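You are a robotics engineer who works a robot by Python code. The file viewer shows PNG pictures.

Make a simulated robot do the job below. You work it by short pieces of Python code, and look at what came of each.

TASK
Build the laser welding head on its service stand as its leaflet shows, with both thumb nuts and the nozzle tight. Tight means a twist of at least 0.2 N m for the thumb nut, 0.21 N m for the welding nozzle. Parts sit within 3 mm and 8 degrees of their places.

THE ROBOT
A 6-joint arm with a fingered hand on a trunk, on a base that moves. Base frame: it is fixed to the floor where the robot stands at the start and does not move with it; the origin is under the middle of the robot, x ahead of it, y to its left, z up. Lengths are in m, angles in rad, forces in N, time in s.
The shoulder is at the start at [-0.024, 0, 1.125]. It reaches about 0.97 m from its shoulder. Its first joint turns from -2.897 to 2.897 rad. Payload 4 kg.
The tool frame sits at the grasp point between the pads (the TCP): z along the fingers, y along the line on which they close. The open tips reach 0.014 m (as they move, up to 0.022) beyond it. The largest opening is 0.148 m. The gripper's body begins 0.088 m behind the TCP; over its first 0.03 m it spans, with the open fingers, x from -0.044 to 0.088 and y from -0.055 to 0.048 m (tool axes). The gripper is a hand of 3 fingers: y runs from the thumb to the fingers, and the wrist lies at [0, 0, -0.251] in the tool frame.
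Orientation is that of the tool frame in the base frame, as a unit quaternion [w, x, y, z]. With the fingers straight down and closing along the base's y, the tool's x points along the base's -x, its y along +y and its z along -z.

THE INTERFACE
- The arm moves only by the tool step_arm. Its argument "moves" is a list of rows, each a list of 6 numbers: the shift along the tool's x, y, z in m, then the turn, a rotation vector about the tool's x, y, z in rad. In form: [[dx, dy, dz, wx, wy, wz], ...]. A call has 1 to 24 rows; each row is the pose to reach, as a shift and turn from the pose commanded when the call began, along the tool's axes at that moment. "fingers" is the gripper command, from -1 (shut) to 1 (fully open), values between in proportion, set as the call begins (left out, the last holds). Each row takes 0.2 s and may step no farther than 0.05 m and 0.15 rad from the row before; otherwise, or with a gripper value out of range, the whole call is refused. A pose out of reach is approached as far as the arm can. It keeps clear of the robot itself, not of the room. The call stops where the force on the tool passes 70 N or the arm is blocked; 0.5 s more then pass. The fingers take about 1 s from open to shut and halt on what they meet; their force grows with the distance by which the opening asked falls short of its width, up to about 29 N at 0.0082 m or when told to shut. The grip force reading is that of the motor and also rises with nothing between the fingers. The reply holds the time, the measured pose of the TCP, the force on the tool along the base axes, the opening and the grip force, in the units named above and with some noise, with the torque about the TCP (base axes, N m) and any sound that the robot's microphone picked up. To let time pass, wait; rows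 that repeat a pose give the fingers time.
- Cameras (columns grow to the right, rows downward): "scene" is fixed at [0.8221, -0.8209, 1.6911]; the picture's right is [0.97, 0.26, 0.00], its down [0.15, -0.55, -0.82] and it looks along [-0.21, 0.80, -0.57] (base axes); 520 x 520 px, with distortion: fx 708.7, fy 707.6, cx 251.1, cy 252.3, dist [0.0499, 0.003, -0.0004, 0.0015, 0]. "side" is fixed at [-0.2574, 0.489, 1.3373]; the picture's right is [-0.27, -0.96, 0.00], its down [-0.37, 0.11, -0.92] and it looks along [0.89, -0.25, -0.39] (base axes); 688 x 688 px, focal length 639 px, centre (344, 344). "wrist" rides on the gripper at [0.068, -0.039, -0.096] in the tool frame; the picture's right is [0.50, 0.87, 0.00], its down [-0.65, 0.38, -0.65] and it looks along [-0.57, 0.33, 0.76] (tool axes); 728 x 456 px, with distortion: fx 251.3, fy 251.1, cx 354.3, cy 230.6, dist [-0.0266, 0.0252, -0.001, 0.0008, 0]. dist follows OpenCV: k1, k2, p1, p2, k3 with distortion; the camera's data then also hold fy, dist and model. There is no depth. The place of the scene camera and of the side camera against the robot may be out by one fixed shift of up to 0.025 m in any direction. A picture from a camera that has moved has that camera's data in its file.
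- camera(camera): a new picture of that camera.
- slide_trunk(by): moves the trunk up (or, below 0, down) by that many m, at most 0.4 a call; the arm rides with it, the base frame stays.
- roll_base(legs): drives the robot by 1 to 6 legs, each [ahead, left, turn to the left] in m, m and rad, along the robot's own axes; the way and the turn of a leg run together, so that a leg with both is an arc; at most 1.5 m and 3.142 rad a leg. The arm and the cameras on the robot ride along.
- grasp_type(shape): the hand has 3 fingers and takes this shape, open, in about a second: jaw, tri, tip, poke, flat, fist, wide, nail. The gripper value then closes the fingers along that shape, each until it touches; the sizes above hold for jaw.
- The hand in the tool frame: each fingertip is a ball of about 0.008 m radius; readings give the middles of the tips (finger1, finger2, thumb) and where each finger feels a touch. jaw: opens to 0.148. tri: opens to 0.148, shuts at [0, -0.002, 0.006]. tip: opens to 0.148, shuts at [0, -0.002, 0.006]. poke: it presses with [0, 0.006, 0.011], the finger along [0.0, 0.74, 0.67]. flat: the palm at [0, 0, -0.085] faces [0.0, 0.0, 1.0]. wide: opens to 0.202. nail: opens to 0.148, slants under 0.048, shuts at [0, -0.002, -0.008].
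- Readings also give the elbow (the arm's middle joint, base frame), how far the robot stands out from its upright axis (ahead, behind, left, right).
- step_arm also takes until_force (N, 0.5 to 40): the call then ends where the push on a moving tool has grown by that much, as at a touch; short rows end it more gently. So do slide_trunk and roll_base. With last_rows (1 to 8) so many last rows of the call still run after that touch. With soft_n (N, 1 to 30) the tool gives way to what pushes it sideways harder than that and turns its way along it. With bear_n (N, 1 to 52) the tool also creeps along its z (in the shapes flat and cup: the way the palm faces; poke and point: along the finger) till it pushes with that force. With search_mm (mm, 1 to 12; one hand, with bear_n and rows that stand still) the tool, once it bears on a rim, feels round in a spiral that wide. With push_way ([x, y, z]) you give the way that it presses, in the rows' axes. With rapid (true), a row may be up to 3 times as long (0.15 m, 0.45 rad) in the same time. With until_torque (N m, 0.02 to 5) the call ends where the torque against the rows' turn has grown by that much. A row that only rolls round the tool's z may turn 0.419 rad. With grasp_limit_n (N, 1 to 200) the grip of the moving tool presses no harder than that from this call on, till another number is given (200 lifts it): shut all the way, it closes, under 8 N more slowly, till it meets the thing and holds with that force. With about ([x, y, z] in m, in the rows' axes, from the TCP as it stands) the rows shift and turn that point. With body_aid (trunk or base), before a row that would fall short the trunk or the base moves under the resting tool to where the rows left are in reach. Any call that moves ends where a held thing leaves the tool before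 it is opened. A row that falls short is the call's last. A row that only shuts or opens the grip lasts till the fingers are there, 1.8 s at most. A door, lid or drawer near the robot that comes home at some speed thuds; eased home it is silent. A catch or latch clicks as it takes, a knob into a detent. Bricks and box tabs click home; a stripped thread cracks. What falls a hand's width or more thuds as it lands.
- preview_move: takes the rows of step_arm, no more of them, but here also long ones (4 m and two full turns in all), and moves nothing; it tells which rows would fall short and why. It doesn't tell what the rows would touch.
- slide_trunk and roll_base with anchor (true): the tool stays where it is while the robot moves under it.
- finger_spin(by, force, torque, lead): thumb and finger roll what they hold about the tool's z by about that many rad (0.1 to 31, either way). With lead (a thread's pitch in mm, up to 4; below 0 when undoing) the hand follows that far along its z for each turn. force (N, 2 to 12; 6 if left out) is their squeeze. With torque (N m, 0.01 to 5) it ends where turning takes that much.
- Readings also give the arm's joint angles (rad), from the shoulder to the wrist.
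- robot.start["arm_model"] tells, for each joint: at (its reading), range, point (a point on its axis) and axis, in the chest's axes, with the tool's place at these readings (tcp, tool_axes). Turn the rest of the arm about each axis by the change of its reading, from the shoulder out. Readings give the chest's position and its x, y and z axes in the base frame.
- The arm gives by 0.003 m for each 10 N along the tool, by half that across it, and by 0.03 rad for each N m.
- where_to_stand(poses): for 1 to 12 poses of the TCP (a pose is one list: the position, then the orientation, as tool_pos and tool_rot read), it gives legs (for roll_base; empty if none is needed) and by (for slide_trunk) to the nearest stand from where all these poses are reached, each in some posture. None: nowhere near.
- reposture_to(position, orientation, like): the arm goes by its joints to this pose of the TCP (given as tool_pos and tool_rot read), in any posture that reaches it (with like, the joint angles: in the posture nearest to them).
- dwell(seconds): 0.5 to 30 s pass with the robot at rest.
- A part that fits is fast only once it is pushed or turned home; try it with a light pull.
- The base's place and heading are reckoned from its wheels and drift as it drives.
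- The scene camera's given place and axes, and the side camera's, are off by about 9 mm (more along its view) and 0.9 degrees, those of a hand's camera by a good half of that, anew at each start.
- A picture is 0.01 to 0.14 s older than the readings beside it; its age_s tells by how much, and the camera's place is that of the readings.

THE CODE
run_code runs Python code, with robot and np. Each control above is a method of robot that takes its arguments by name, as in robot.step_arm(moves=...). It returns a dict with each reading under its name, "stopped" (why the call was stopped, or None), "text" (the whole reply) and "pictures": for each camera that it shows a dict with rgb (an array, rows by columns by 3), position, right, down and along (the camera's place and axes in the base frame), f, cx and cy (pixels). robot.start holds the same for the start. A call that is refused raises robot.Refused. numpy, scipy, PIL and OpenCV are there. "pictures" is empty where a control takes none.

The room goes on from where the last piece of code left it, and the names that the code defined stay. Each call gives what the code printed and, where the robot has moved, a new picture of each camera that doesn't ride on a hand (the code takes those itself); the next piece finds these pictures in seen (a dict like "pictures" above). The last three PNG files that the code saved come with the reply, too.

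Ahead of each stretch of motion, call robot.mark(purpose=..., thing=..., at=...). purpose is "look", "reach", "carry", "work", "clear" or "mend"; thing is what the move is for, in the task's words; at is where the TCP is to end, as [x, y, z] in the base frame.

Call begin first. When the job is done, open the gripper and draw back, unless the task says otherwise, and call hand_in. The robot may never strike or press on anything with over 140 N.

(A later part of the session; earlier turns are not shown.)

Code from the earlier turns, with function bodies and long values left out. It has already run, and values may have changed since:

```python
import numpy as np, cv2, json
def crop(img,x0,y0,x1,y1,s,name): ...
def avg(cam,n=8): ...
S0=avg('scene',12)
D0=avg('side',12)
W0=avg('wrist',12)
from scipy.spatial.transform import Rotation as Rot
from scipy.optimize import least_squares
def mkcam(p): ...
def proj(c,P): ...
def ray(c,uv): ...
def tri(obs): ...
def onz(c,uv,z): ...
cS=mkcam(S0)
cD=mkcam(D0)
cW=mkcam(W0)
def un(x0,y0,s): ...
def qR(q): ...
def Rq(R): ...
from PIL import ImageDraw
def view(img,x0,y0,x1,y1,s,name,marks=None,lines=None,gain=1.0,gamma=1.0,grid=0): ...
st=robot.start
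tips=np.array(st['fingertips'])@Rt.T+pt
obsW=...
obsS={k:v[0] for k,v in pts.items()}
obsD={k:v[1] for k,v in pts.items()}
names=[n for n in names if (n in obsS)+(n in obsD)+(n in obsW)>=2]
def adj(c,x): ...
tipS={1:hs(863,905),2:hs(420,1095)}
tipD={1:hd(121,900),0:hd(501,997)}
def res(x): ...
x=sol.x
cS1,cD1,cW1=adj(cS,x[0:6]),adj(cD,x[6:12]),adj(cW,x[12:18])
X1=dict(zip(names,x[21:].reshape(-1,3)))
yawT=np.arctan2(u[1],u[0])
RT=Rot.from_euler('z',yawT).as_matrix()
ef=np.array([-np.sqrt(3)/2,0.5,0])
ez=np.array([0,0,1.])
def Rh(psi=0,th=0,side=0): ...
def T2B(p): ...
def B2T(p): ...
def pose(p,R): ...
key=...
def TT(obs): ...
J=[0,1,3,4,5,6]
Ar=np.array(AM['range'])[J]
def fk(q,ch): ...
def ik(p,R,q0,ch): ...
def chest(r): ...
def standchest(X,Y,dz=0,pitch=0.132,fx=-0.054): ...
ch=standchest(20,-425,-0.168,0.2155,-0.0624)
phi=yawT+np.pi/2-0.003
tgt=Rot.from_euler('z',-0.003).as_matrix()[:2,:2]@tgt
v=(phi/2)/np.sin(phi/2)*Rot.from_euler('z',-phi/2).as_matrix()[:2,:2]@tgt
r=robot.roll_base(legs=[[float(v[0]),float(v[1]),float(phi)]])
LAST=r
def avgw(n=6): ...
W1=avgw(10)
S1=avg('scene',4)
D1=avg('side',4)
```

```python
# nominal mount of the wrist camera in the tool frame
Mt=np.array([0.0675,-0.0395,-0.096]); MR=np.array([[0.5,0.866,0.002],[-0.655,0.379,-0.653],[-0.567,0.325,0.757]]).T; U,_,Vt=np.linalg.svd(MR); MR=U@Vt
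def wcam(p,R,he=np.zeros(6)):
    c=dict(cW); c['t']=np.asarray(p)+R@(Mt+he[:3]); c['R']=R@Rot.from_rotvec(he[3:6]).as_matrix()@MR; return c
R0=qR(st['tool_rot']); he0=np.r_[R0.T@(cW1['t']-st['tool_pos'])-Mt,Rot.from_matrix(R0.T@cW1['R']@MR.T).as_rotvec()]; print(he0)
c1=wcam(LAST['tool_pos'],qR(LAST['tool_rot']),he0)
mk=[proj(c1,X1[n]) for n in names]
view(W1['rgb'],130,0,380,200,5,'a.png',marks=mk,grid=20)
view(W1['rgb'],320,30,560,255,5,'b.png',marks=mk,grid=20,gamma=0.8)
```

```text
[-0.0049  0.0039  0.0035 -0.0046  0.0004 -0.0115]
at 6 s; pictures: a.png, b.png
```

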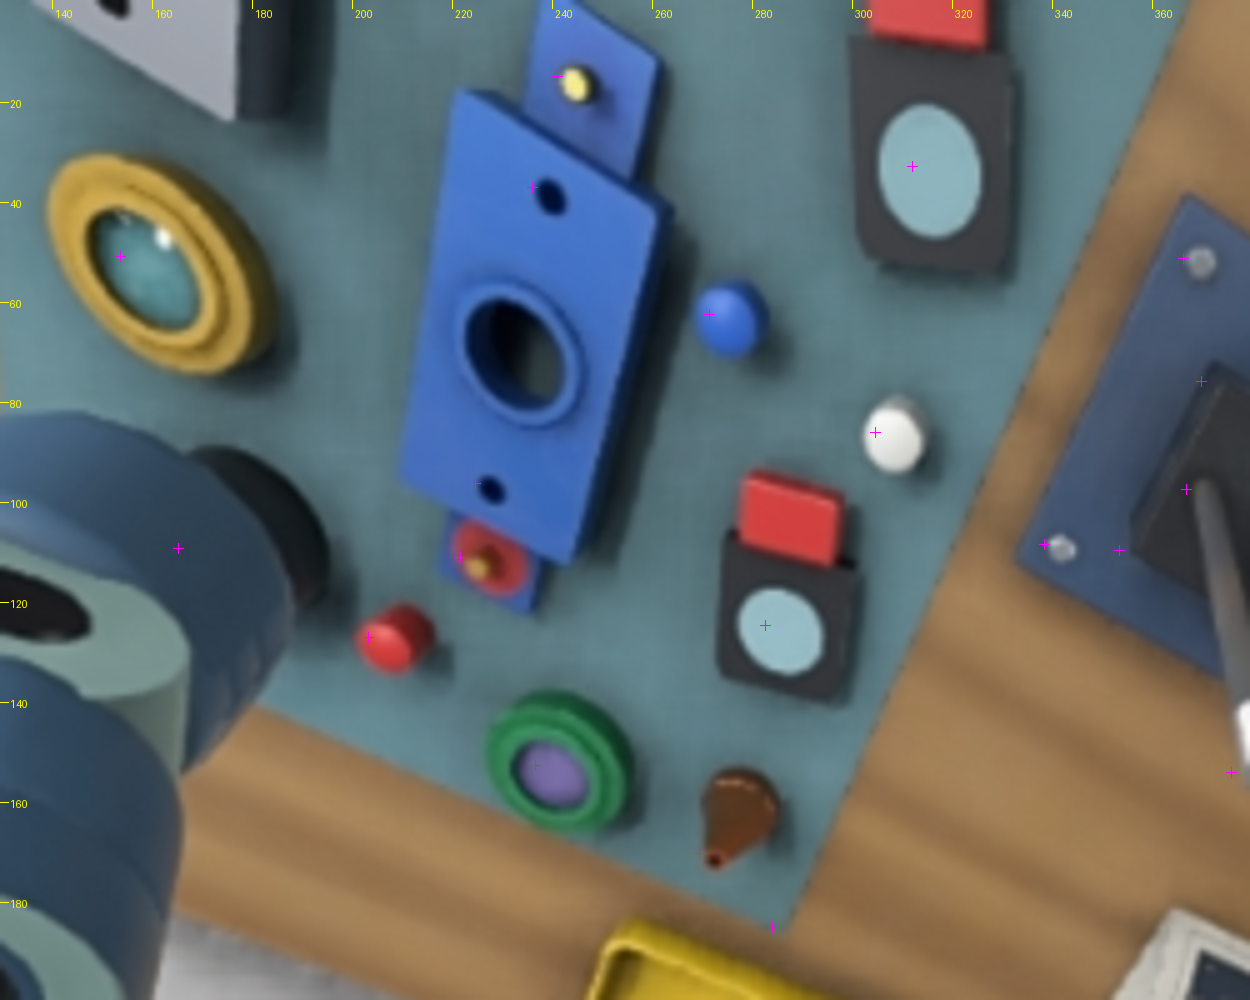

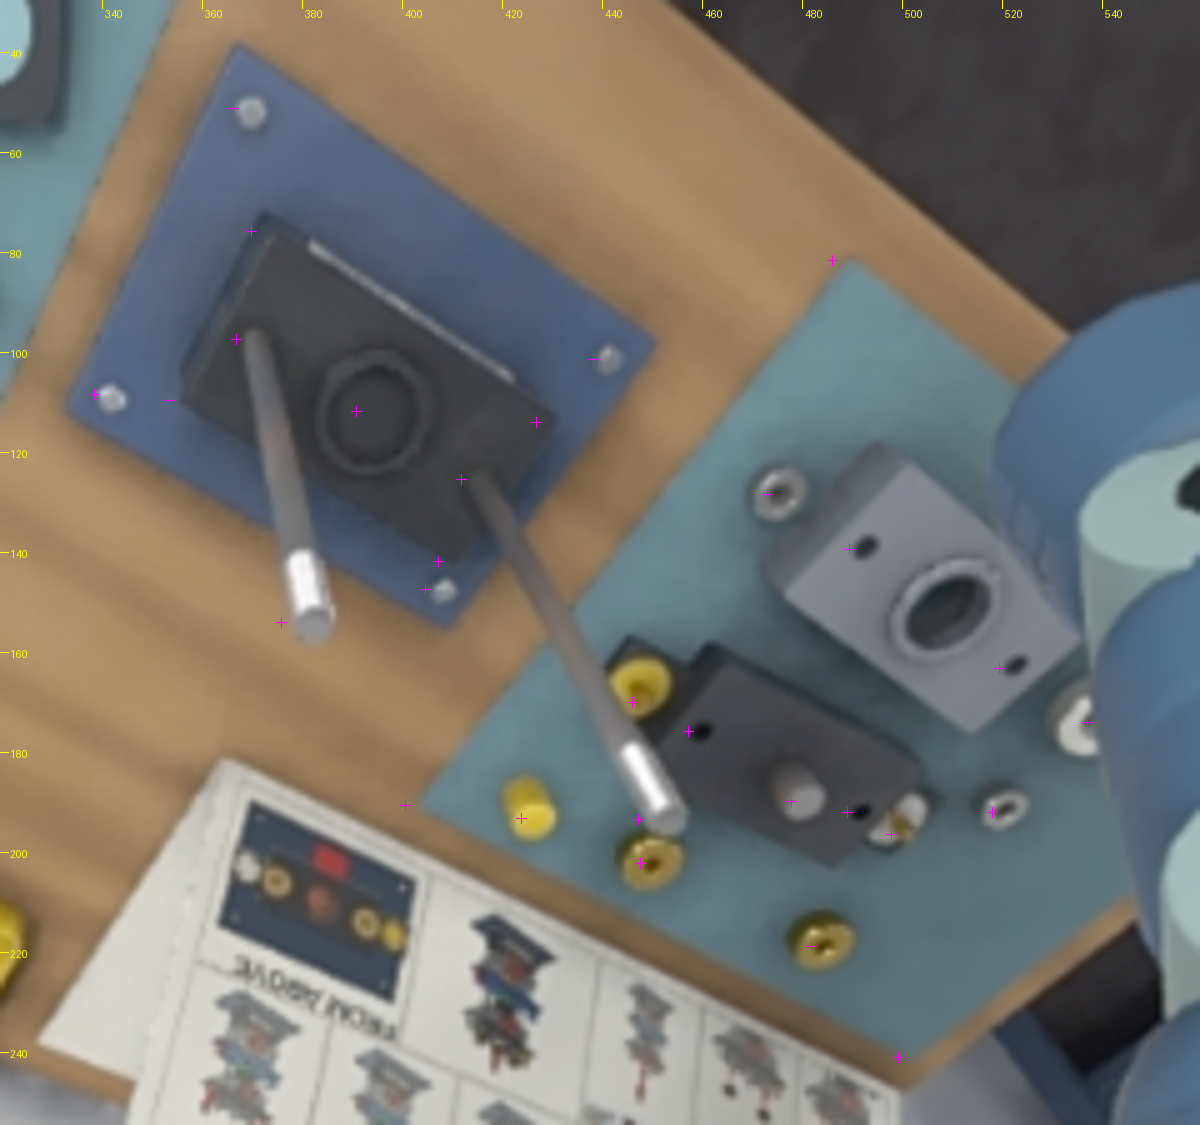

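```python
a1=un(130,0,5); b1=un(320,30,5)
obsW1={'pinB':a1(573,84),'bh1':a1(551,196),'bh2':a1(491,489),'pinR':a1(476,566),'bcap':a1(727,321),'wcap':a1(893,441),'rcap':a1(387,642),'dr1':a1(929,171),'dr2':a1(780,631),'noz':a1(714,860),'matR_BL':a1(790,933),'gold':a1(143,268),
'scrFR':b1(251,112),'scrBR':b1(111,399),'scrFL':b1(609,360),'scrBL':b1(444,591),'ring':b1(372,413),'rodRtop':b1(314,624),'rodLtop':b1(669,818),'matL_FR':b1(848,256),'matL_BR':b1(419,805),'bush2':b1(779,494),'g2h2':b1(866,546),'g2h1':b1(1015,665),'th2':b1(702,732),'th1':b1(861,812),'ycap':b1(533,819),'nut2':b1(652,864),'nut1':b1(823,945),'stud':b1(804,800),'bush1':b1(1005,811)}
hs1=un(220,0,6); hd1=un(325,0,5.5)
tipS1={0:hs1(104,832),2:hs1(600,970)}; tipD1={1:hd1(84,942),0:hd1(605,987)}
R1=qR(LAST['tool_rot']); p1=np.array(LAST['tool_pos']); tips1=np.array(st['fingertips'])@R1.T+p1
XA=np.array([X1[n] for n in names])
def res2(x,full=False):
    he=x[12:18]; od=x[21:24]; Ro=Rot.from_euler('z',od[2]).as_matrix(); c0=np.array([0.27,-0.078,0])
    toroom=lambda p:(p-c0)@Ro.T+c0+np.r_[od[:2],0]
    cs=[adj(cS,x[0:6]),adj(cD,x[6:12]),wcam(st['tool_pos'],R0,he),wcam(toroom(p1),Ro@R1,he)]; sh=x[18:21]; X=dict(zip(names,x[24:].reshape(-1,3))); r=[]
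    if full: return cs,X,Ro,c0,od
    for c,o in zip(cs,(obsS,obsD,obsW,obsW1)):
        ns=[n for n in names if n in o]; r+=list(((proj(c,np.array([X[n] for n in ns]))-np.array([o[n] for n in ns]))/0.35).ravel())
    r+=list((x[0:3]-sh)/0.006)+list((x[6:9]-sh)/0.006)+list(sh/0.012)+list(x[3:6]/0.01)+list(x[9:12]/0.01)+list(x[12:15]/0.003)+list(x[15:18]/0.006)+list(od/np.array([0.005,0.005,0.01]))
    for tp,a,b in ((tips,tipS,tipD),(toroom(tips1),tipS1,tipD1)):
        for i,uv in a.items(): r+=list((proj(cs[0],tp[i])-uv)/0.8)
        for i,uv in b.items(): r+=list((proj(cs[1],tp[i])-uv)/0.8)
    for a in 'LR': r+=list((X['rod%stop'%a]-X['rod%sb'%a])[:2]/0.0003)
    for grp in (['matR_FL','matR_BL','matR_FR','matL_BR','matL_BL','matL_FR'],['g1h1','g1h2','g2h1','g2h2'],['nut1','nut2'],['bush1','bush2'],['dr1','dr2'],['scrFL','scrFR','scrBL','scrBR'],['bFL','bFR','bBR','bBL','rodLb','rodRb'],['rodLtop','rodRtop'],['bh1','bh2'],['th1','th2'],['ycap','wcap','bcap','rcap']):
        z=np.array([X[n][2] for n in grp]); r+=list((z-z.mean())/0.0003)
    return np.array(r)
sol2=least_squares(res2,np.r_[x[:12],np.zeros(6),x[18:21],np.zeros(3),XA.ravel()],loss='soft_l1',x_scale=0.001)
print(sol2.x[:24],np.sqrt(np.mean(sol2.fun**2)))
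cs,X2,Ro,c0,od=res2(sol2.x,True); HE=sol2.x[12:18].copy()
O=(X2['rodLb']+X2['rodRb']+X2['rodLtop']+X2['rodRtop'])/4; u=X2['rodRb']+X2['rodRtop']-X2['rodLb']-X2['rodLtop']; yr=np.arctan2(u[1],u[0]); Or=np.array([O[0],O[1],X2['matR_FL'][2]]); Rr=Rot.from_euler('z',yr).as_matrix()
def camT(c,O,R):
    d=dict(c); d['t']=(c['t']-O)@R*1000; d['R']=R.T@c['R']; return d
CS,CD,CW0,CW1=[camT(c,Or,Rr) for c in cs]     # cameras in bench axes, mm
XT={n:(X2[n]-Or)@Rr*1000 for n in names}
OT=(Or-c0-np.r_[od[:2],0])@Ro+c0; yawT=yr-od[2]; RT=Rot.from_euler('z',yawT).as_matrix()
print(OT,np.degrees(yawT)); print({n:tuple(XT[n].round(1).tolist()) for n in names})
```

```text
[-0.0023 -0.0026 -0.022   0.0103  0.001   0.0025  0.0163 -0.0015 -0.0107 -0.0041 -0.001  -0.0028 -0.0069  0.005   0.0045 -0.0052  0.0018 -0.0096
  0.0041 -0.0018 -0.0136  0.0034 -0.0029 -0.0049] 0.8028708749450573
[0.5659 0.2319 0.8236] -45.69817666803007
{'bBL': (-54.2, 26.6, 47.2), 'bBR': (53.3, 26.3, 47.2), 'bFL': (-54.1, -26.0, 47.4), 'bFR': (54.8, -26.7, 47.2), 'bcap': (191.4, 34.3, 22.6), 'bh1': (244.5, 29.6, 22.7), 'bh2': (245.1, 116.9, 22.6), 'black': (321.6, 179.0, 36.7), 'bush1': (-344.1, 6.2, 13.6), 'bush2': (-155.8, -43.6, 13.6), 'cu': (251.0, -68.9, 19.3), 'dr1': (152.4, -27.4, 11.4), 'dr2': (147.7, 119.2, 11.3), 'g1h1': (349.0, -43.9, 29.2), 'g1h2': (349.2, 43.3, 29.1), 'g2h1': (-275.4, -41.3, 29.2), 'g2h2': (-188.1, -45.5, 29.1), 'gold': (345.2, 106.2, 22.9), 'green': (206.3, 206.8, 22.4), 'matL_BL': (-445.2, 133.3, 0.1), 'matL_BR': (-125.8, 133.5, 0.0), 'matL_FR': (-124.7, -108.8, -0.1), 'matR_BL': (103.8, 245.7, 0.1), 'matR_FL': (105.1, -113.3, 0.0), 'matR_FR': (395.1, -112.5, 0.1), 'noz': (139.0, 193.4, 52.7), 'nut1': (-331.8, 97.1, 14.6), 'nut2': (-227.9, 100.9, 14.6), 'pinB': (244.5, 2.2, 21.0), 'pinR':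 (245.4, 144.2, 21.6), 'pinW': (-307.8, 33.5, 21.8), 'pinY': (-165.9, 40.8, 21.7), 'rcap': (268.4, 186.2, 22.6), 'ring': (-0.1, -0.8, 50.8), 'rodLb': (-43.7, 0.0, 47.6), 'rodLtop': (-43.6, -0.0, 256.3), 'rodRb': (43.6, 0.0, 47.9), 'rodRtop': (43.7, -0.0, 256.1), 'scrBL': (-71.1, 46.2, 10.6), 'scrBR': (71.7, 46.2, 10.6), 'scrFL': (-71.8, -47.1, 10.6), 'scrFR': (71.4, -47.4, 10.6), 'stud': (-237.4, 36.6, 45.7), 'th1': (-281.2, 34.8, 23.1), 'th2': (-194.1, 39.3, 23.1), 'wcap': (134.9, 39.9, 22.6), 'wring': (-341.6, -41.7, 13.1), 'ycap': (-161.5, 105.2, 22.6)}
at 6 s; pictures: none, as the robot has not moved
```

```python
from scipy.spatial.transform import Slerp
def meas(r): return B2T(r['tool_pos']), RT.T@qR(r['tool_rot'])
def angs(R):
    f=R@ef; z=R@ez
    sw=Rot.align_vectors([[0,0,-1]],[z])[0].as_matrix(); f2=sw@f; psi=np.degrees(np.arctan2(-f2[0],f2[1]))
    zz=Rot.from_euler('z',-psi,degrees=True).as_matrix()@z
    return np.round([psi,np.degrees(np.arctan2(zz[1],-zz[2])),np.degrees(np.arctan2(zz[0],-zz[2]))],2)
G=dict(p=meas(LAST)[0],R=meas(LAST)[1],r=LAST,log=[])
def fv(gap): return float(np.clip(2*gap/148-1,-1,1))
def tipsT(r):
    p,R=meas(r); return np.array(r['fingertips'])*1000@R.T+p
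def show(r,tag=''):
    p,R=meas(r); f=np.array(r['force'])@RT; m=np.array(r['moment'])@RT
    extra={k:v for k,v in r.items() if k not in ('text','t','tool_pos','tool_rot','force','moment','finger_gap','finger_force','shape','fingertips','joint angles','elbow','trunk travel left (down, up)','robot x, y, heading','stands out','chest position','chest axes','pictures','stopped')}
    print(tag,'t',r['t'],'p',p.round(1),'ang',angs(R),'cmd',G['p'].round(1),'F',f.round(1),'M',m.round(2),'gap',round(r['finger_gap']*1000,1),'ff',r['finger_force'],'stop',r['stopped'],extra if extra else '')
def rows_for(poses):
    return [[float(v) for v in np.r_[G['R'].T@(p-G['p'])/1000,Rot.from_matrix(G['R'].T@R).as_rotvec()]] for p,R in poses]
def step(poses,quiet=False,**kw):
    r=robot.step_arm(moves=rows_for(poses),**kw); G['r']=r
    if r['stopped'] or any(k in kw for k in ('bear_n','soft_n','search_mm')): G['p'],G['R']=meas(r)
    else: G['p'],G['R']=np.array(poses[-1][0],float),poses[-1][1]
    G['log'].append((G['p'].copy(),G['R'].copy(),{k:v for k,v in r.items() if k!='pictures'}))
    if not quiet: show(r)
    return r
def path(wps,v=40.,w=0.12,rad=40.,v0=0.35,v1=0.25):
    # rounded polyline through the waypoints, eased at both ends; v mm a row, w rad a row
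    P=[G['p']]+[np.array(a,float) for a,b in wps]; Rs=[G['R']]+[b for a,b in wps]
    d=[max(np.linalg.norm(P[i+1]-P[i]),Rot.from_matrix(Rs[i].T@Rs[i+1]).magnitude()/w*v,1e-3) for i in range(len(wps))]
    s=np.r_[0,np.cumsum(d)]; sl=Slerp(s,Rot.from_matrix(np.array(Rs)))
    lin=lambda t:(np.array([np.interp(t,s,np.array(P)[:,k]) for k in range(3)]),sl([min(max(t,0),s[-1])])[0])
    def at(t):
        for i in range(1,len(s)-1):
            h=min(rad,d[i-1]/2,d[i]/2)
            if abs(t-s[i])<h:
                u=(t-s[i]+h)/(2*h); a,b,c=lin(s[i]-h),lin(s[i]),lin(s[i]+h)
                ra,rc=(b[1].inv()*a[1]).as_rotvec(),(b[1].inv()*c[1]).as_rotvec()
                return (1-u)**2*a[0]+2*u*(1-u)*b[0]+u*u*c[0],(b[1]*Rot.from_rotvec((1-u)**2*ra+u*u*rc)).as_matrix()
        a=lin(t); return a[0],a[1].as_matrix()
    for n in range(1,200):
        k=np.arange(n); sp=np.minimum(1,np.minimum(v0+0.33*k,v1+0.3*k[::-1]))
        if sp.sum()*v>=s[-1]: break
    return [at(t) for t in np.cumsum(sp)/sp.sum()*s[-1]]
def check(poses):
    q=np.array(G['r']['joint angles'])[J]; ch=chest(G['r']); Q=[q]; em=0
    for p,R in poses:
        q,e=ik(T2B(p),RT@R,q,ch); Q.append(q); em=max(em,e)
    Q=np.array(Q); return dict(n=len(poses),err=round(em,4),margin=np.minimum(Q-Ar[:,0],Ar[:,1]-Q).min(0).round(2),q6=Q[:,4].min().round(2),dq=np.abs(np.diff(Q,axis=0)).max().round(2),end=Q[-1].round(2))
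def go(wps,gap=None,v=40.,w=0.12,rad=40.,v0=0.35,v1=0.25,**kw):
    poses=path(wps,v,w,rad,v0,v1); c=check(poses)
    assert c['err']<0.002 and c['margin'].min()>0.05 and c['dq']<0.4,c
    if gap is not None: kw['fingers']=fv(gap)
    nch=-(-len(poses)//24); m=-(-len(poses)//nch)
    for i in range(0,len(poses),m):
        r=step(poses[i:i+m],quiet=i+m<len(poses),**kw)
        if r['stopped']:
            if i+m<len(poses): show(r)
            break
    return r
def mark(purpose,thing,at): robot.mark(purpose=purpose,thing=thing,at=[round(float(v),4) for v in T2B(at)])
def wcamT(p,R): 
    c=wcam(np.zeros(3),R,HE); c['t']=c['t']*1000+p; return c
VIEWS={}
def snap(name,n=6):
    W=avgw(n); r=G['r']; p,R=meas(r); c=mkcam(W); Rg=RT.T@c['R']@MR.T; pg=B2T(c['t'])-Rg@Mt*1000
    V=dict(img=W['rgb'],p=p,R=R,pg=pg,Rg=Rg,pc=G['p'].copy(),Rc=G['R'].copy(),tips=np.array(r['fingertips'])*1000,cam=wcamT(p,R),r=r,base=(np.array(r['tool_pos']),qR(r['tool_rot']),c)); VIEWS[name]=V
    print(name,'meas',p.round(1),angs(R),'from cam',pg.round(1),angs(Rg),'cmd',G['p'].round(1),angs(G['R']))
    return V
print(G['p'],angs(G['R']))
mark('reach','copper ring',(251,-69,18))
r=go([((200,-55,300),Rh(12,6)),((251,-80,100),Rh(0,10))],gap=66,rad=80)
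print(r['text'])
V=snap('cu_h',8); view(V['img'],0,0,728,456,1.8,'a.png')
```

```text
[ 81.8459 -11.8789 385.9245] [28.41  0.09 -0.07]
 t 8.5 p [253.6 -79.7  99.7] ang [-0.01  9.7   0.3 ] cmd [251. -80. 100.] F [-0.6 -1.1  0.2] M [0.01 0.01 0.01] gap 65.8 ff 0.0 stop None {"joints allow a turn about the tool's z of": [4.887, -1.047]}
t: 8.5
tool_pos: [0.686, -0.0053, 0.9233]
tool_rot: [0.069, -0.124, 0.989, 0.049]
force: [-1.2, -0.3, 0.2]
moment: [0.02, 0.0, 0.01]
finger_gap: 0.0658
finger_force: 0.0
shape: jaw
fingertips: [[0.0349, 0.0196, 0.0056], [-0.0348, 0.019, 0.0058], [0.0012, -0.0405, 0.0068]]
joint angles: [0.67, -0.007, 0.0, 1.948, 0.3, 0.915, -1.895]
elbow: [0.3382, -0.0407, 1.3123]
joints allow a turn about the tool's z of: [4.887, -1.047]
trunk travel left (down, up): [-0.105, 0.212]
robot x, y, heading: [0.2701, -0.0781, 0.743]
stands out: [0.422, 0.318, 0.34, 0.302]
chest position: [0.2216, -0.1195, 0.9602]
chest axes: [[0.7191, 0.6612, -0.2137], [-0.6769, 0.7361, 0.0], [0.1573, 0.1446, 0.9769]]
cu_h meas [253.6 -79.7  99.7] [-0.01  9.7   0.3 ] from cam [253.  -81.1  99.6] [0.03 9.78 0.11] cmd [251. -80. 100.] [-0. 10. -0.]
at 9 s; pictures: scene, side, a.png
```

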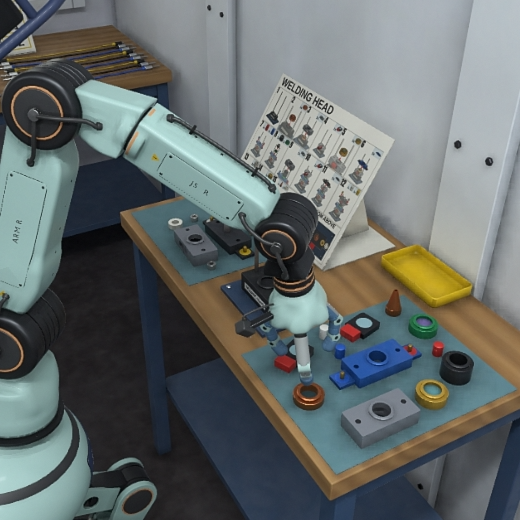

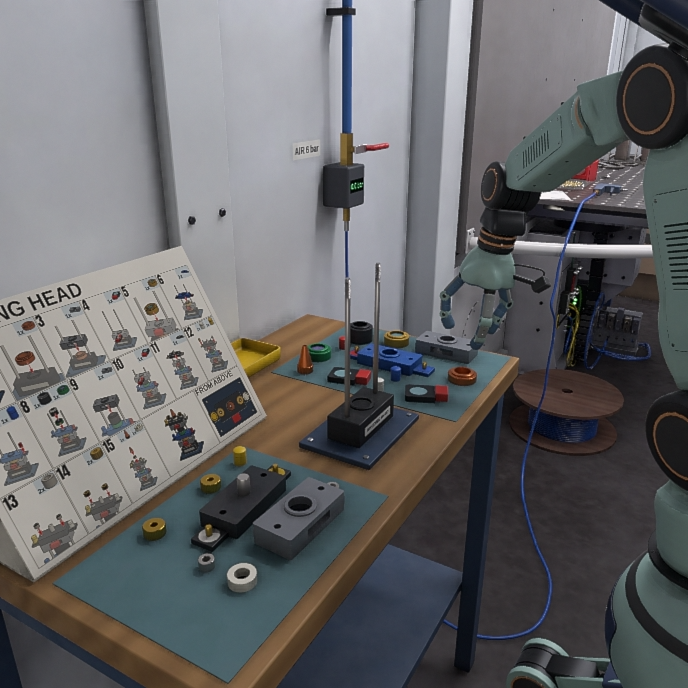

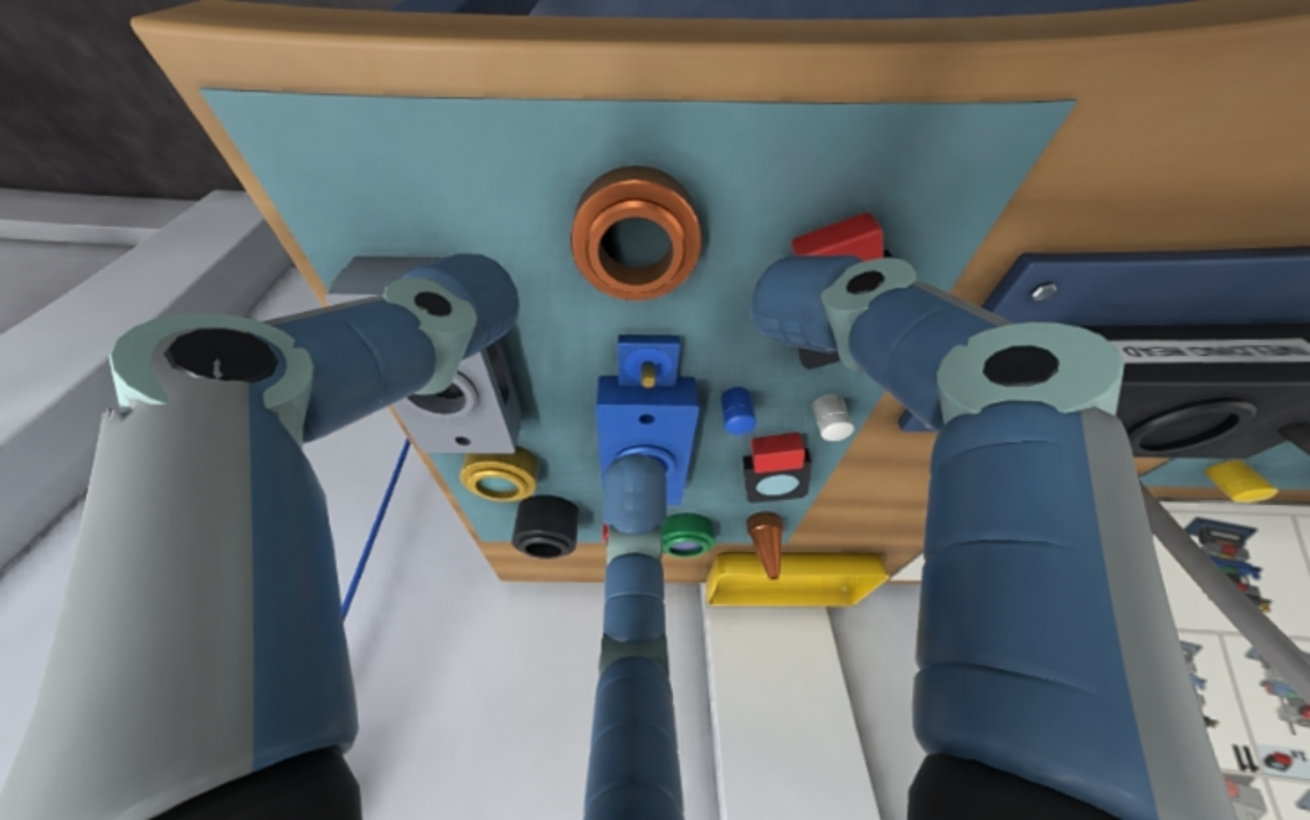

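```python
ct=wcamT(np.zeros(3),np.eye(3)); u18=un(0,0,1.8)
FD=np.array([[np.sqrt(3)/2,0.5,0],[-np.sqrt(3)/2,0.5,0],[0,-1,0]])
def onside(uv,i,w=9.5):
    n=np.cross(ez,FD[i]); n=n*np.sign(n@ct['t']); d=ray(ct,uv); P=ct['t']+d*(w-ct['t']@n)/(d@n); return np.array([P@FD[i],P[2]]).round(1)
for tag,L in (('open',((2,(178,352)),(2,(238,216)),(0,(1094,361)),(0,(1026,225)))),('66',((2,(223,353)),(2,(432,303)),(0,(1021,366)),(0,(866,282))))):
    print(tag,[onside(u18(*uv),i) for i,uv in L])
S2=avg('scene',4); D2=avg('side',4)
tp=tipsT(G['r'])
view(V['img'],290,70,420,240,6,'a.png',marks=[proj(V['cam'],XT[n]) for n in ('cu','pinB','bh1')],grid=10)
view(D2['rgb'],420,210,570,390,6,'b.png',marks=list(proj(CD,tp)))
view(V['img'],200,120,500,340,4,'c.png',marks=list(proj(ct,V['tips']))+[proj(V['cam'],XT[n]) for n in XT],grid=20)
```

```text
open [array([ 65.4, -47.5]), array([ 76.8, -17.6]), array([ 66. , -48.7]), array([ 76.6, -18.5])]
66 [array([ 62.5, -45.3]), array([ 47.3, -16.9]), array([ 60.7, -45.8]), array([ 54. , -14.3])]
at 9 s; pictures: a.png, b.png, c.png
```

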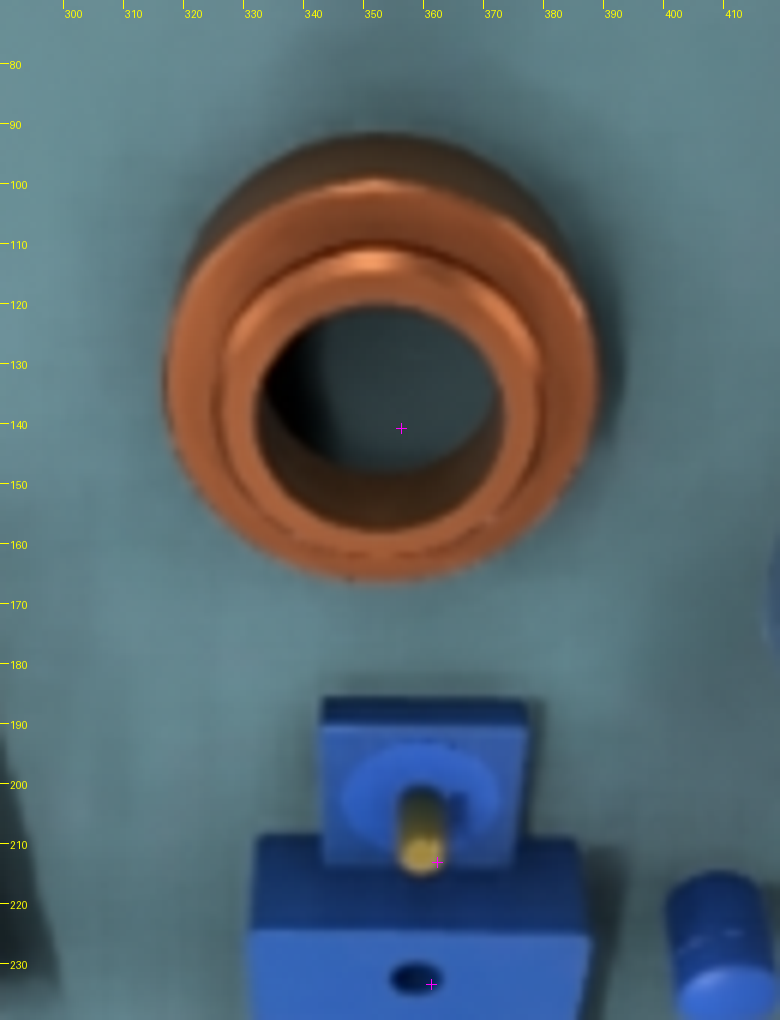

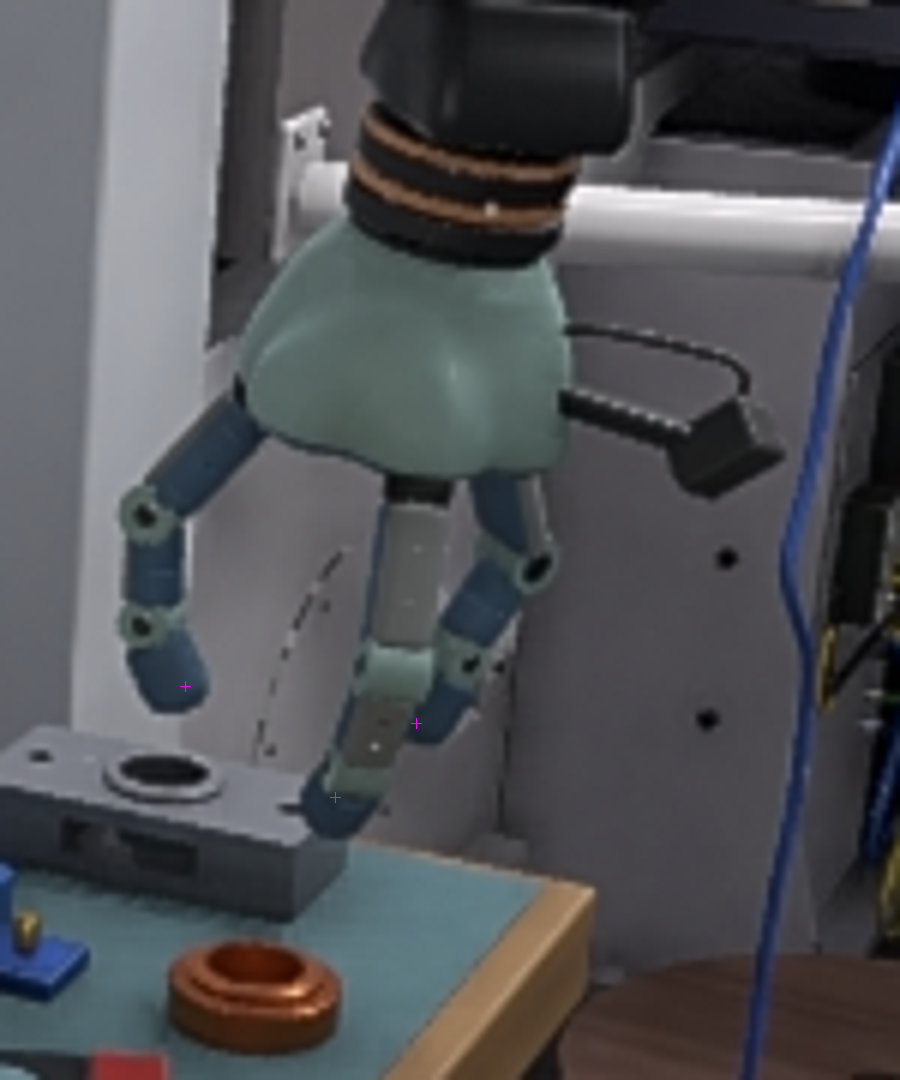

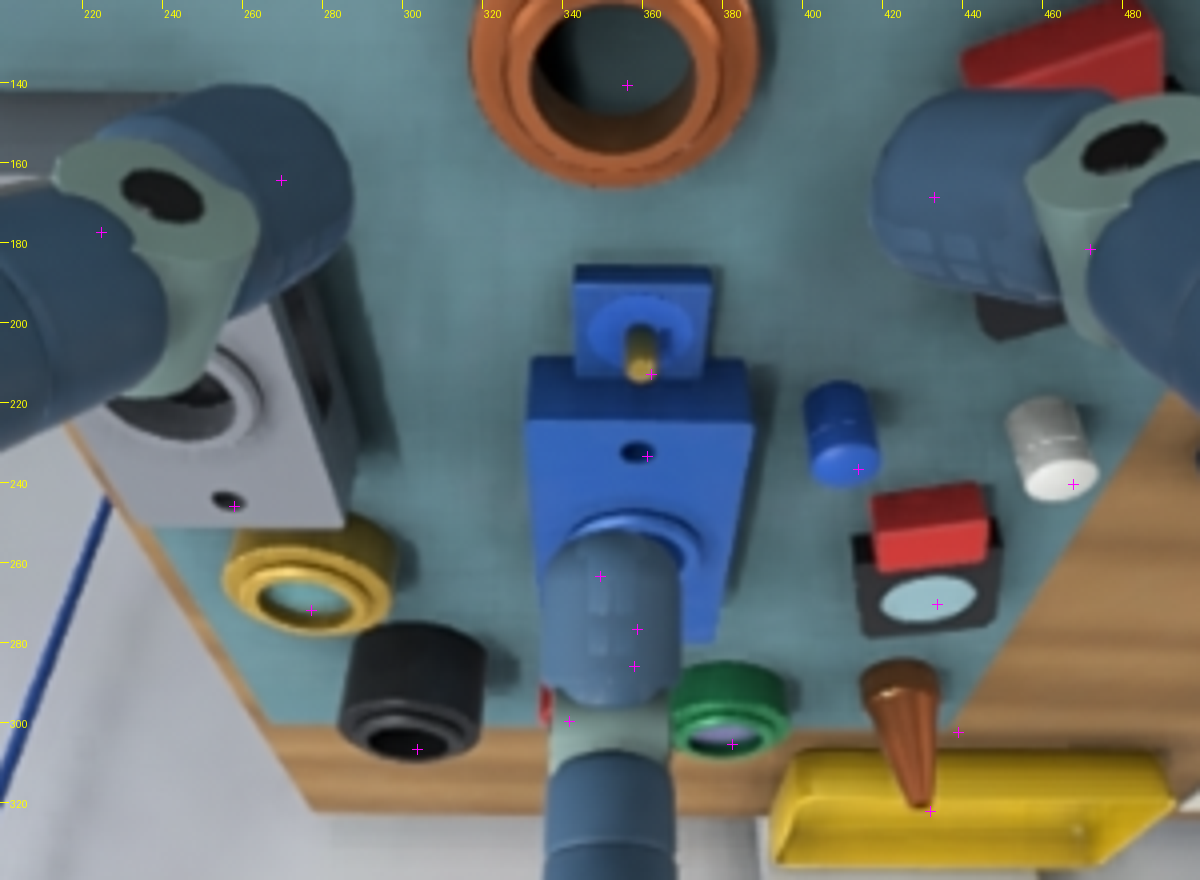

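```python
from scipy.ndimage import map_coordinates, gaussian_filter
def circ(r,z,n=36,c=(0,0)):
    a=(np.arange(n)+0.5)*2*np.pi/n
    return np.c_[c[0]+r*np.cos(a),c[1]+r*np.sin(a),np.full(n,z)],np.c_[-np.sin(a),np.cos(a),np.zeros(n)]
def seg(a,b,n=10,m=0.1):
    a,b=np.array(a,float),np.array(b,float); t=np.linspace(m,1-m,n)[:,None]
    return a+(b-a)*t,np.tile((b-a)/max(np.linalg.norm(b-a),1e-9),(n,1))
def sil(r0,z0,r1,z1,cl,n=6,c=(0,0),m=0.15):
    d=cl[:2]-np.array(c); D=np.hypot(*d); a=np.arctan2(d[1],d[0]); rr=r0+(r1-r0)*(cl[2]-z0)/(z1-z0); b=np.arccos(np.clip(rr/D,-1,1))
    return [seg((c[0]+r0*np.cos(a+s*b),c[1]+r0*np.sin(a+s*b),z0),(c[0]+r1*np.cos(a+s*b),c[1]+r1*np.sin(a+s*b),z1),n,m=m) for s in (1,-1)]
def boxe(x0,x1,y0,y1,z0,z1,sp=5.,n=None,bottom=True):
    nx,ny,nz=n; E=[]
    for z in ((z0,z1) if bottom else (z1,)):
        for y in (y0,y1): E.append(seg((x0,y,z),(x1,y,z),nx,m=0.06))
        for x in (x0,x1): E.append(seg((x,y0,z),(x,y1,z),ny,m=0.1))
    if nz:
        for x in (x0,x1):
            for y in (y0,y1): E.append(seg((x,y,z0),(x,y,z1),nz,m=0.2))
    return E
PAR={}
def dims(t,**k):
    for a,b in k.items(): PAR[t+'.'+a]=float(b)
PT={}
def part(n,t,x,y,z=0,yaw=0):
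    PT[n]=t; PAR.update({n+'.x':float(x),n+'.y':float(y),n+'.z':float(z),n+'.yaw':float(yaw),n+'.rx':0.,n+'.ry':0.})
def ppose(n,P=None):
    P=P or PAR
    return np.array([P[n+'.x'],P[n+'.y'],P[n+'.z']]),Rot.from_rotvec(np.radians([P[n+'.rx'],P[n+'.ry'],0])).as_matrix()@Rot.from_euler('z',P[n+'.yaw'],degrees=True).as_matrix()
def setpose(n,p,R):
    sw=Rot.align_vectors([R[:,2]],[[0,0,1]])[0]; rv=np.degrees(sw.as_rotvec()); Y=sw.as_matrix().T@R
    PAR.update({n+'.x':p[0],n+'.y':p[1],n+'.z':p[2],n+'.rx':rv[0],n+'.ry':rv[1],n+'.yaw':np.degrees(np.arctan2(Y[1,0],Y[0,0]))})
def model(n,P,cl):
    t=PT[n]; g=lambda k,tt=None:P[(tt or t)+'.'+k]; E=[];S=[]
    if t=='ring':
        Ro,Rs,hs,Ri,h=g('Ro'),g('Rs'),g('hs'),g('Ri'),P[n+'.h']
        E+=[circ(Ro,0.5,48),circ(Ro-0.2,h-0.4,48),circ(Ri,h+hs,36)]+sil(Ro,0,Ro,h,cl)
        S+=[('c',0,0,Ro,Ri,0,h-0.6),('c',0,0,Rs,Ri,h-1,h+hs-0.5)]
    elif t in('grey','blue','top'):
        L,W,H,hx,hr=g('L','blk')/2,g('W','blk')/2,g('H'),g('hx','blk'),g('hr','blk')
        E+=boxe(-L,L,-W,W,0,H,n=(20,10,5))+[circ(hr,H,16,(s*hx,0)) for s in (1,-1)]
        S+=[('b',-L,L,-W,W,0,H)]
        if t!='top':
            E+=[circ(g('Ri','ring'),H+g('hs','ring'),36)]; S+=[('c',0,0,g('Rs','ring'),g('Ri','ring'),H-1,H+g('hs','ring')-0.5)]
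        else:
            E+=sil(g('sr'),H+2,g('sr'),H+g('sh')-2,cl); S+=[('c',0,0,g('sr'),0,H-1,H+g('sh'))]
        if t=='grey':
            a,z0,z1=g('sw')/2,g('s0'),g('s1')
            E+=[seg((-a,-W,z),(a,-W,z),10) for z in (z0,z1)]+[seg((x,-W,z0),(x,-W,z1),4,m=0.2) for x in (-a,a)]
        else:
            eL,eW,eH,px,pr,ph=[g(k,'ear') for k in ('L','W','H','px','pr','ph')]
            for s in (1,-1):
                E+=[seg((s*eL,-eW/2,z),(s*eL,eW/2,z),6) for z in (0,eH)]+[seg((s*L,y,z),(s*eL,y,z),6) for z in (0,eH) for y in (-eW/2,eW/2)]+sil(pr,eH+1,pr,ph-1,cl,4,(s*px,0))+[circ(g('dr','ear'),eH+0.3,20,(s*px,0))]
                S+=[('c',s*px,0,pr,0,eH-1,ph)]
            S+=[('b',-eL,eL,-eW/2,eW/2,0,eH)]
    elif t=='stand':
        L,W,H,hx,rr,rt=g('L')/2,g('W')/2,g('H'),g('hx','blk'),g('rr'),g('rt'); pL,pW,pH=g('pL')/2,g('pW')/2,g('pH')
        E+=boxe(-L,L,-W,W,pH,H,n=(20,10,5))+boxe(-pL,pL,-pW,pW,0,pH,n=(24,18,0))
        for s in (1,-1): E+=sil(rr,H,rr,rt-28,cl,30,(s*hx,0),m=0.03)+sil(g('tr'),rt-25,g('tr'),rt-2,cl,8,(s*hx,0))+[circ(g('tr')-0.5,rt-0.3,12,(s*hx,0))]; S+=[('c',s*hx,0,rr,0,H-1,rt-0.6)]
        S+=[('b',-L,L,-W,W,0,H),('b',-pL,pL,-pW,pW,0,pH)]
    elif t=='drawer':   # origin under the window's middle; the handle toward -y
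        W,y0,y1,H,hw,hl,hh,wr=g('W')/2,g('y0'),g('y1'),g('H'),g('hw')/2,g('hl'),g('hh'),g('wr')
        E+=[seg((x,y0,z),(x,y1-4,z),10) for x in (-W,W) for z in (0,H)]+[seg((-W+4,y1,z),(W-4,y1,z),8) for z in (0,H)]+[seg((s*hw,y0,z),(s*W,y0,z),2,m=0.3) for s in (1,-1) for z in (0,H)]+boxe(-hw,hw,y0-hl,y0,0,hh,n=(8,6,4))+[circ(wr,H+0.2,36)]
        S+=[('b',-W,W,y0,y1,0,H),('b',-hw,hw,y0-hl,y0,0,hh)]
    elif t in('cap','bush','nut','wring'):
        Ro,h=g('Ro'),g('h'); E+=[circ(Ro,0.4,24),circ(Ro-0.3,h-0.3,24)]+sil(Ro,0,Ro,h,cl); Ri=0
        if t!='cap': Ri=g('Ri'); E+=[circ(Ri,h,20)]
        S+=[('c',0,0,Ro,Ri,0,h-0.6)]
    elif t=='nozzle':
        Ro,h,R1,R2,H=g('Ro'),g('h'),g('R1'),g('R2'),g('H'); E+=[circ(Ro,0.4,24),circ(Ro,h,24),circ(R2,H,10)]+sil(Ro,0,Ro,h,cl,3)+sil(R1,h,R2,H,cl,12)
        S+=[('c',0,0,Ro,0,0,h-0.5)]+[('c',0,0,R1+(R2-R1)*(k+1)/6,0,h-1,h+(H-h)*(k+1)/6-0.4) for k in range(6)]
    return np.vstack([e[0] for e in E]),np.vstack([e[1] for e in E]),S
def feats(n,P,cam):
    p,R=ppose(n,P); X,Tn,S=model(n,P,R.T@(cam['t']-p)); return X@R.T+p,Tn@R.T
def fingerjoints(tp):
    out=[]
    for i in range(3):
        rt=tp[i]@FD[i]; rp=np.interp(rt,[8,40,82],[50,61.5,66]); rd=np.interp(rt,[8,40,82],[24,51,77]); zd=np.interp(rt,[8,40,82],[-13,-16,-18])
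        out.append([FD[i]*33+ez*-90,FD[i]*rp+ez*-46,FD[i]*rd+ez*zd,np.array(tp[i])])
    return np.array(out)
def segdist(Q,a,b):
    t=np.clip((Q-a)@(b-a)/((b-a)@(b-a)),0,1); return np.linalg.norm(Q-a-t[...,None]*(b-a),axis=-1)
def visible(X,V,occ):
    cam=V['cam']; d=cam['t']-X; L=np.linalg.norm(d,axis=1); d/=L[:,None]
    ts=np.r_[np.arange(1.2,30,1.0),np.arange(30,260,2.5)]; Q=X[:,None]+d[:,None]*np.minimum(ts[None],L[:,None]-12)[...,None]; hid=np.zeros(len(X),bool)
    for n in occ:
        p,R=ppose(n); S=model(n,PAR,R.T@(cam['t']-p))[2]; q=(Q-p)@R
        if np.linalg.norm(q[...,:2],axis=-1).min()>120: continue
        for s in S:
            if s[0]=='b': ins=(q[...,0]>s[1]+.15)&(q[...,0]<s[2]-.15)&(q[...,1]>s[3]+.15)&(q[...,1]<s[4]-.15)&(q[...,2]>s[5]-.3)&(q[...,2]<s[6]-.15)
            else:
                rr=np.hypot(q[...,0]-s[1],q[...,1]-s[2]); ins=(rr<s[3]-.1)&(rr>s[4]+(.1 if s[4] else -1))&(q[...,2]>s[5]-.3)&(q[...,2]<s[6])
            hid|=ins.any(1)
    H=V.get('hand',V)
    if 'tips' in H:
        Q2=X[:,None]+d[:,None]*(L[:,None]*np.linspace(0.01,1,120)[None])[...,None] if 'hand' not in V else Q
        q=(Q2-H['p'])@H['R']
        for f in fingerjoints(H['tips']):
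            for k in range(3): hid|=(segdist(q,f[k],f[k+1])<(13,13,11)[k]).any(1)
        if 'hand' in V: hid|=(segdist(q,ez*-125,ez*-260)<55).any(1)
    uv=proj(cam,X); h,w=V['img'].shape[:2]; zc=(X-cam['t'])@cam['R']
    return ~hid&(uv[:,0]>5)&(uv[:,0]<w-6)&(uv[:,1]>5)&(uv[:,1]<h-6)&(zc[:,2]>0.35*L)
def edges(V,n,occ,rng,thr=4.):
    cam=V['cam']; X,Tn=feats(n,PAR,cam); vis=visible(X,V,occ); uv=proj(cam,X); t=proj(cam,X+Tn*0.1)-uv; t/=np.linalg.norm(t,axis=1,keepdims=True)+1e-12; nr=np.c_[-t[:,1],t[:,0]]
    if 'f' not in V: V['f']=[gaussian_filter(V['img'][...,k].astype(float),0.5) for k in range(3)]
    s=np.arange(-rng-1,rng+1.01,0.25); idx=np.where(vis)[0]
    if len(idx)==0: return idx,np.zeros((0,2)),np.zeros((0,2)),np.zeros(0)
    g=uv[idx,None,None]+nr[idx,None,None]*s[None,:,None,None]+t[idx,None,None]*np.array([-.8,0,.8])[None,None,:,None]
    pr=np.stack([map_coordinates(f,[g[...,1],g[...,0]],order=1,mode='nearest').mean(2) for f in V['f']],-1)
    gr=np.linalg.norm(pr[:,4:]-pr[:,:-4],axis=-1); ss=s[2:-2]; gr=gaussian_filter(gr,(0,1.2))
    pk=np.zeros_like(gr,bool); pk[:,1:-1]=(gr[:,1:-1]>=gr[:,:-2])&(gr[:,1:-1]>gr[:,2:])
    sc=np.where(pk&(gr>thr),np.sqrt(gr)*np.exp(-0.5*(ss/(0.6*rng))**2),0); k=sc.argmax(1); ok=sc.max(1)>0; k=np.clip(k,1,len(ss)-2); ar=np.arange(len(idx))
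    a,b,c=gr[ar,k-1],gr[ar,k],gr[ar,k+1]; off=ss[k]+0.25*np.clip(0.5*(a-c)/(a-2*b+c-1e-9),-1,1)
    return idx[ok],(uv[idx]+nr[idx]*off[:,None])[ok],nr[idx][ok],np.clip(b[ok]/20,0.3,1)
def cadj(c,x):
    d=dict(c); d['t']=c['t']+x[:3]; d['R']=Rot.from_rotvec(np.radians(x[3:6])).as_matrix()@c['R']; return d
def fit(views,parts,free,freecam=(),occ=None,rngs=(3,2,1.5),prior=None,camprior=(5,1),verbose=True):
    # views: list of V or (V, parts); free: parameter names; freecam: indices of views whose pose is free
    views=[v if isinstance(v,tuple) else (v,parts) for v in views]; occ=occ or list(PT); x0=np.array([PAR[k] for k in free]); nf=len(free)
    sg=np.array([(prior or {}).get(k,5.) for k in free]); c0={i:dict(views[i][0]['cam']) for i in freecam}; x=np.r_[x0,np.zeros(6*len(freecam))]; xi=x.copy(); sg=np.r_[sg,np.tile(np.repeat(camprior,3),len(freecam))]
    for rng in rngs:
        M=[(i,n)+edges(V,n,occ,rng) for i,(V,ps) in enumerate(views) for n in ps]; M=[m for m in M if len(m[2])]
        def rs(x,sub):
            P=dict(PAR); P.update(zip(free,x[:nf])); cams={i:cadj(c0[i],x[nf+6*j:nf+6*j+6]) for j,i in enumerate(freecam)}; out=[]
            for m in sub:
                i,n,idx,q,nr,w=M[m]; c=cams.get(i,views[i][0]['cam']); out.append(((proj(c,feats(n,P,c)[0][idx])-q)*nr).sum(1)*w)
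            return out
        dep=[]
        for j in range(len(x)):
            if j<nf:
                o=free[j].split('.')[0]; dep.append([m for m in range(len(M)) if M[m][1]==o or o==PT[M[m][1]] or o in('blk','ring','ear')])
            else: dep.append([m for m in range(len(M)) if M[m][0]==freecam[(j-nf)//6]])
        for it in range(3):
            r0=rs(x,range(len(M))); st_=np.r_[0,np.cumsum([len(a) for a in r0])]; r=np.concatenate(r0)
            if it==0:
                Jm=np.zeros((len(r),len(x)))
                for j in range(len(x)):
                    xx=x.copy(); xx[j]+=0.01
                    for m,a in zip(dep[j],rs(xx,dep[j])): Jm[st_[m]:st_[m+1],j]=(a-r0[m])/0.01
            dx=np.zeros(len(x))
            for _ in range(6):
                e=r+Jm@dx; wt=1/(1+(e/max(0.3,0.2*rng))**2)/0.6**2; H=Jm.T@(Jm*wt[:,None])+np.diag(1/sg**2); dx=-np.linalg.solve(H,Jm.T@(wt*r)+(x-xi)/sg**2)
            x=x+dx
        PAR.update(zip(free,x[:nf]))
        for j,i in enumerate(freecam): views[i][0]['cam']=cadj(c0[i],x[nf+6*j:nf+6*j+6])
    sd=np.sqrt(np.diag(np.linalg.inv(H)))
    if verbose:
        print('n',len(r),'med',round(np.median(np.abs(r)),2),' '.join('%s=%.2f(%.2f)'%(k,v,s) for k,v,s in zip(free,x,sd)))
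        for j,i in enumerate(freecam): print('  cam',i,x[nf+6*j:nf+6*j+6].round(2),sd[nf+6*j:nf+6*j+6].round(2))
    return x,sd
def over(V,parts,box,s,name,occ=None,gamma=0.85,marks=None):
    im=view(V['img'],*box,s,None,gamma=gamma,marks=marks); d=ImageDraw.Draw(im); x0,y0=max(int(box[0]),0),max(int(box[1]),0)
    for n in parts:
        X,_=feats(n,PAR,V['cam']); uv=proj(V['cam'],X)[visible(X,V,occ or list(PT))]
        for u,v in (uv-[x0,y0]+0.5)*s: d.ellipse([u-1,v-1,u+1,v+1],fill=(255,255,0))
    if name: im.save(name)
    return im
dims('ring',Ro=23,Rs=17,hs=4,Ri=13); dims('blk',L=110,W=54,hx=43.7,hr=4); dims('grey',H=29.2,sw=42,s0=8,s1=20); dims('blue',H=22.7); dims('top',H=23,sr=7,sh=22.5)
dims('ear',L=86,W=30,H=6,px=71,pr=3,ph=21.7,dr=11); dims('stand',L=109,W=53,H=47.3,rr=3.7,tr=3.7,rt=256.3,pL=168,pW=118,pH=8)
dims('drawer',W=40,y0=-26,y1=21,H=11,hw=28,hl=20,hh=16,wr=13); dims('cap',Ro=8,h=22.6); dims('bush',Ro=9.5,Ri=4.3,h=13.6); dims('nut',Ro=14,Ri=4,h=14.6); dims('wring',Ro=15,Ri=8,h=13.1); dims('nozzle',Ro=13,h=10,R1=11,R2=3.5,H=52.7)
part('stand0','stand',0,0)
for n,h in (('cu',15),('gold',19),('green',18),('black',33)): part(n,'ring',*XT[n][:2]); PAR[n+'.h']=h
def mid(a,b): m=(XT[a]+XT[b])/2; d=XT[b]-XT[a]; return m[0],m[1],0,np.degrees(np.arctan2(d[1],d[0]))
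part('g1','grey',*mid('g1h2','g1h1')); part('g2','grey',*mid('g2h1','g2h2')); part('bl','blue',*mid('bh1','bh2')); part('tp','top',*mid('th2','th1'))
part('dr1','drawer',*XT['dr1'][:2],0,27); part('dr2','drawer',*XT['dr2'][:2],0,14)
for n in ('bcap','rcap','wcap','ycap'): part(n,'cap',*XT[n][:2])
for n in ('bush1','bush2'): part(n,'bush',*XT[n][:2])
for n in ('nut1','nut2'): part(n,'nut',*XT[n][:2])
part('wr','wring',*XT['wring'][:2]); part('noz','nozzle',*XT['noz'][:2])
VS=dict(img=S0['rgb'],cam=CS); VD=dict(img=D0['rgb'],cam=CD)
def toolof(c):
    R=c['R']@ct['R'].T; return c['t']-R@ct['t'],R
VW0=dict(img=W0['rgb'],cam=CW0,tips=tips*0+np.array(st['fingertips'])*1000); VW0['p'],VW0['R']=toolof(CW0)
VW1=dict(img=W1['rgb'],cam=CW1,tips=VW0['tips']); VW1['p'],VW1['R']=toolof(CW1)
over(VS,list(PT),(235,275,495,475),4.5,'a.png'); over(VW1,list(PT),(130,0,560,250),3,'b.png'); over(VD,list(PT),(130,440,400,620),4.5,'c.png')
```

```text
at 9 s; pictures: a.png, b.png, c.png
```

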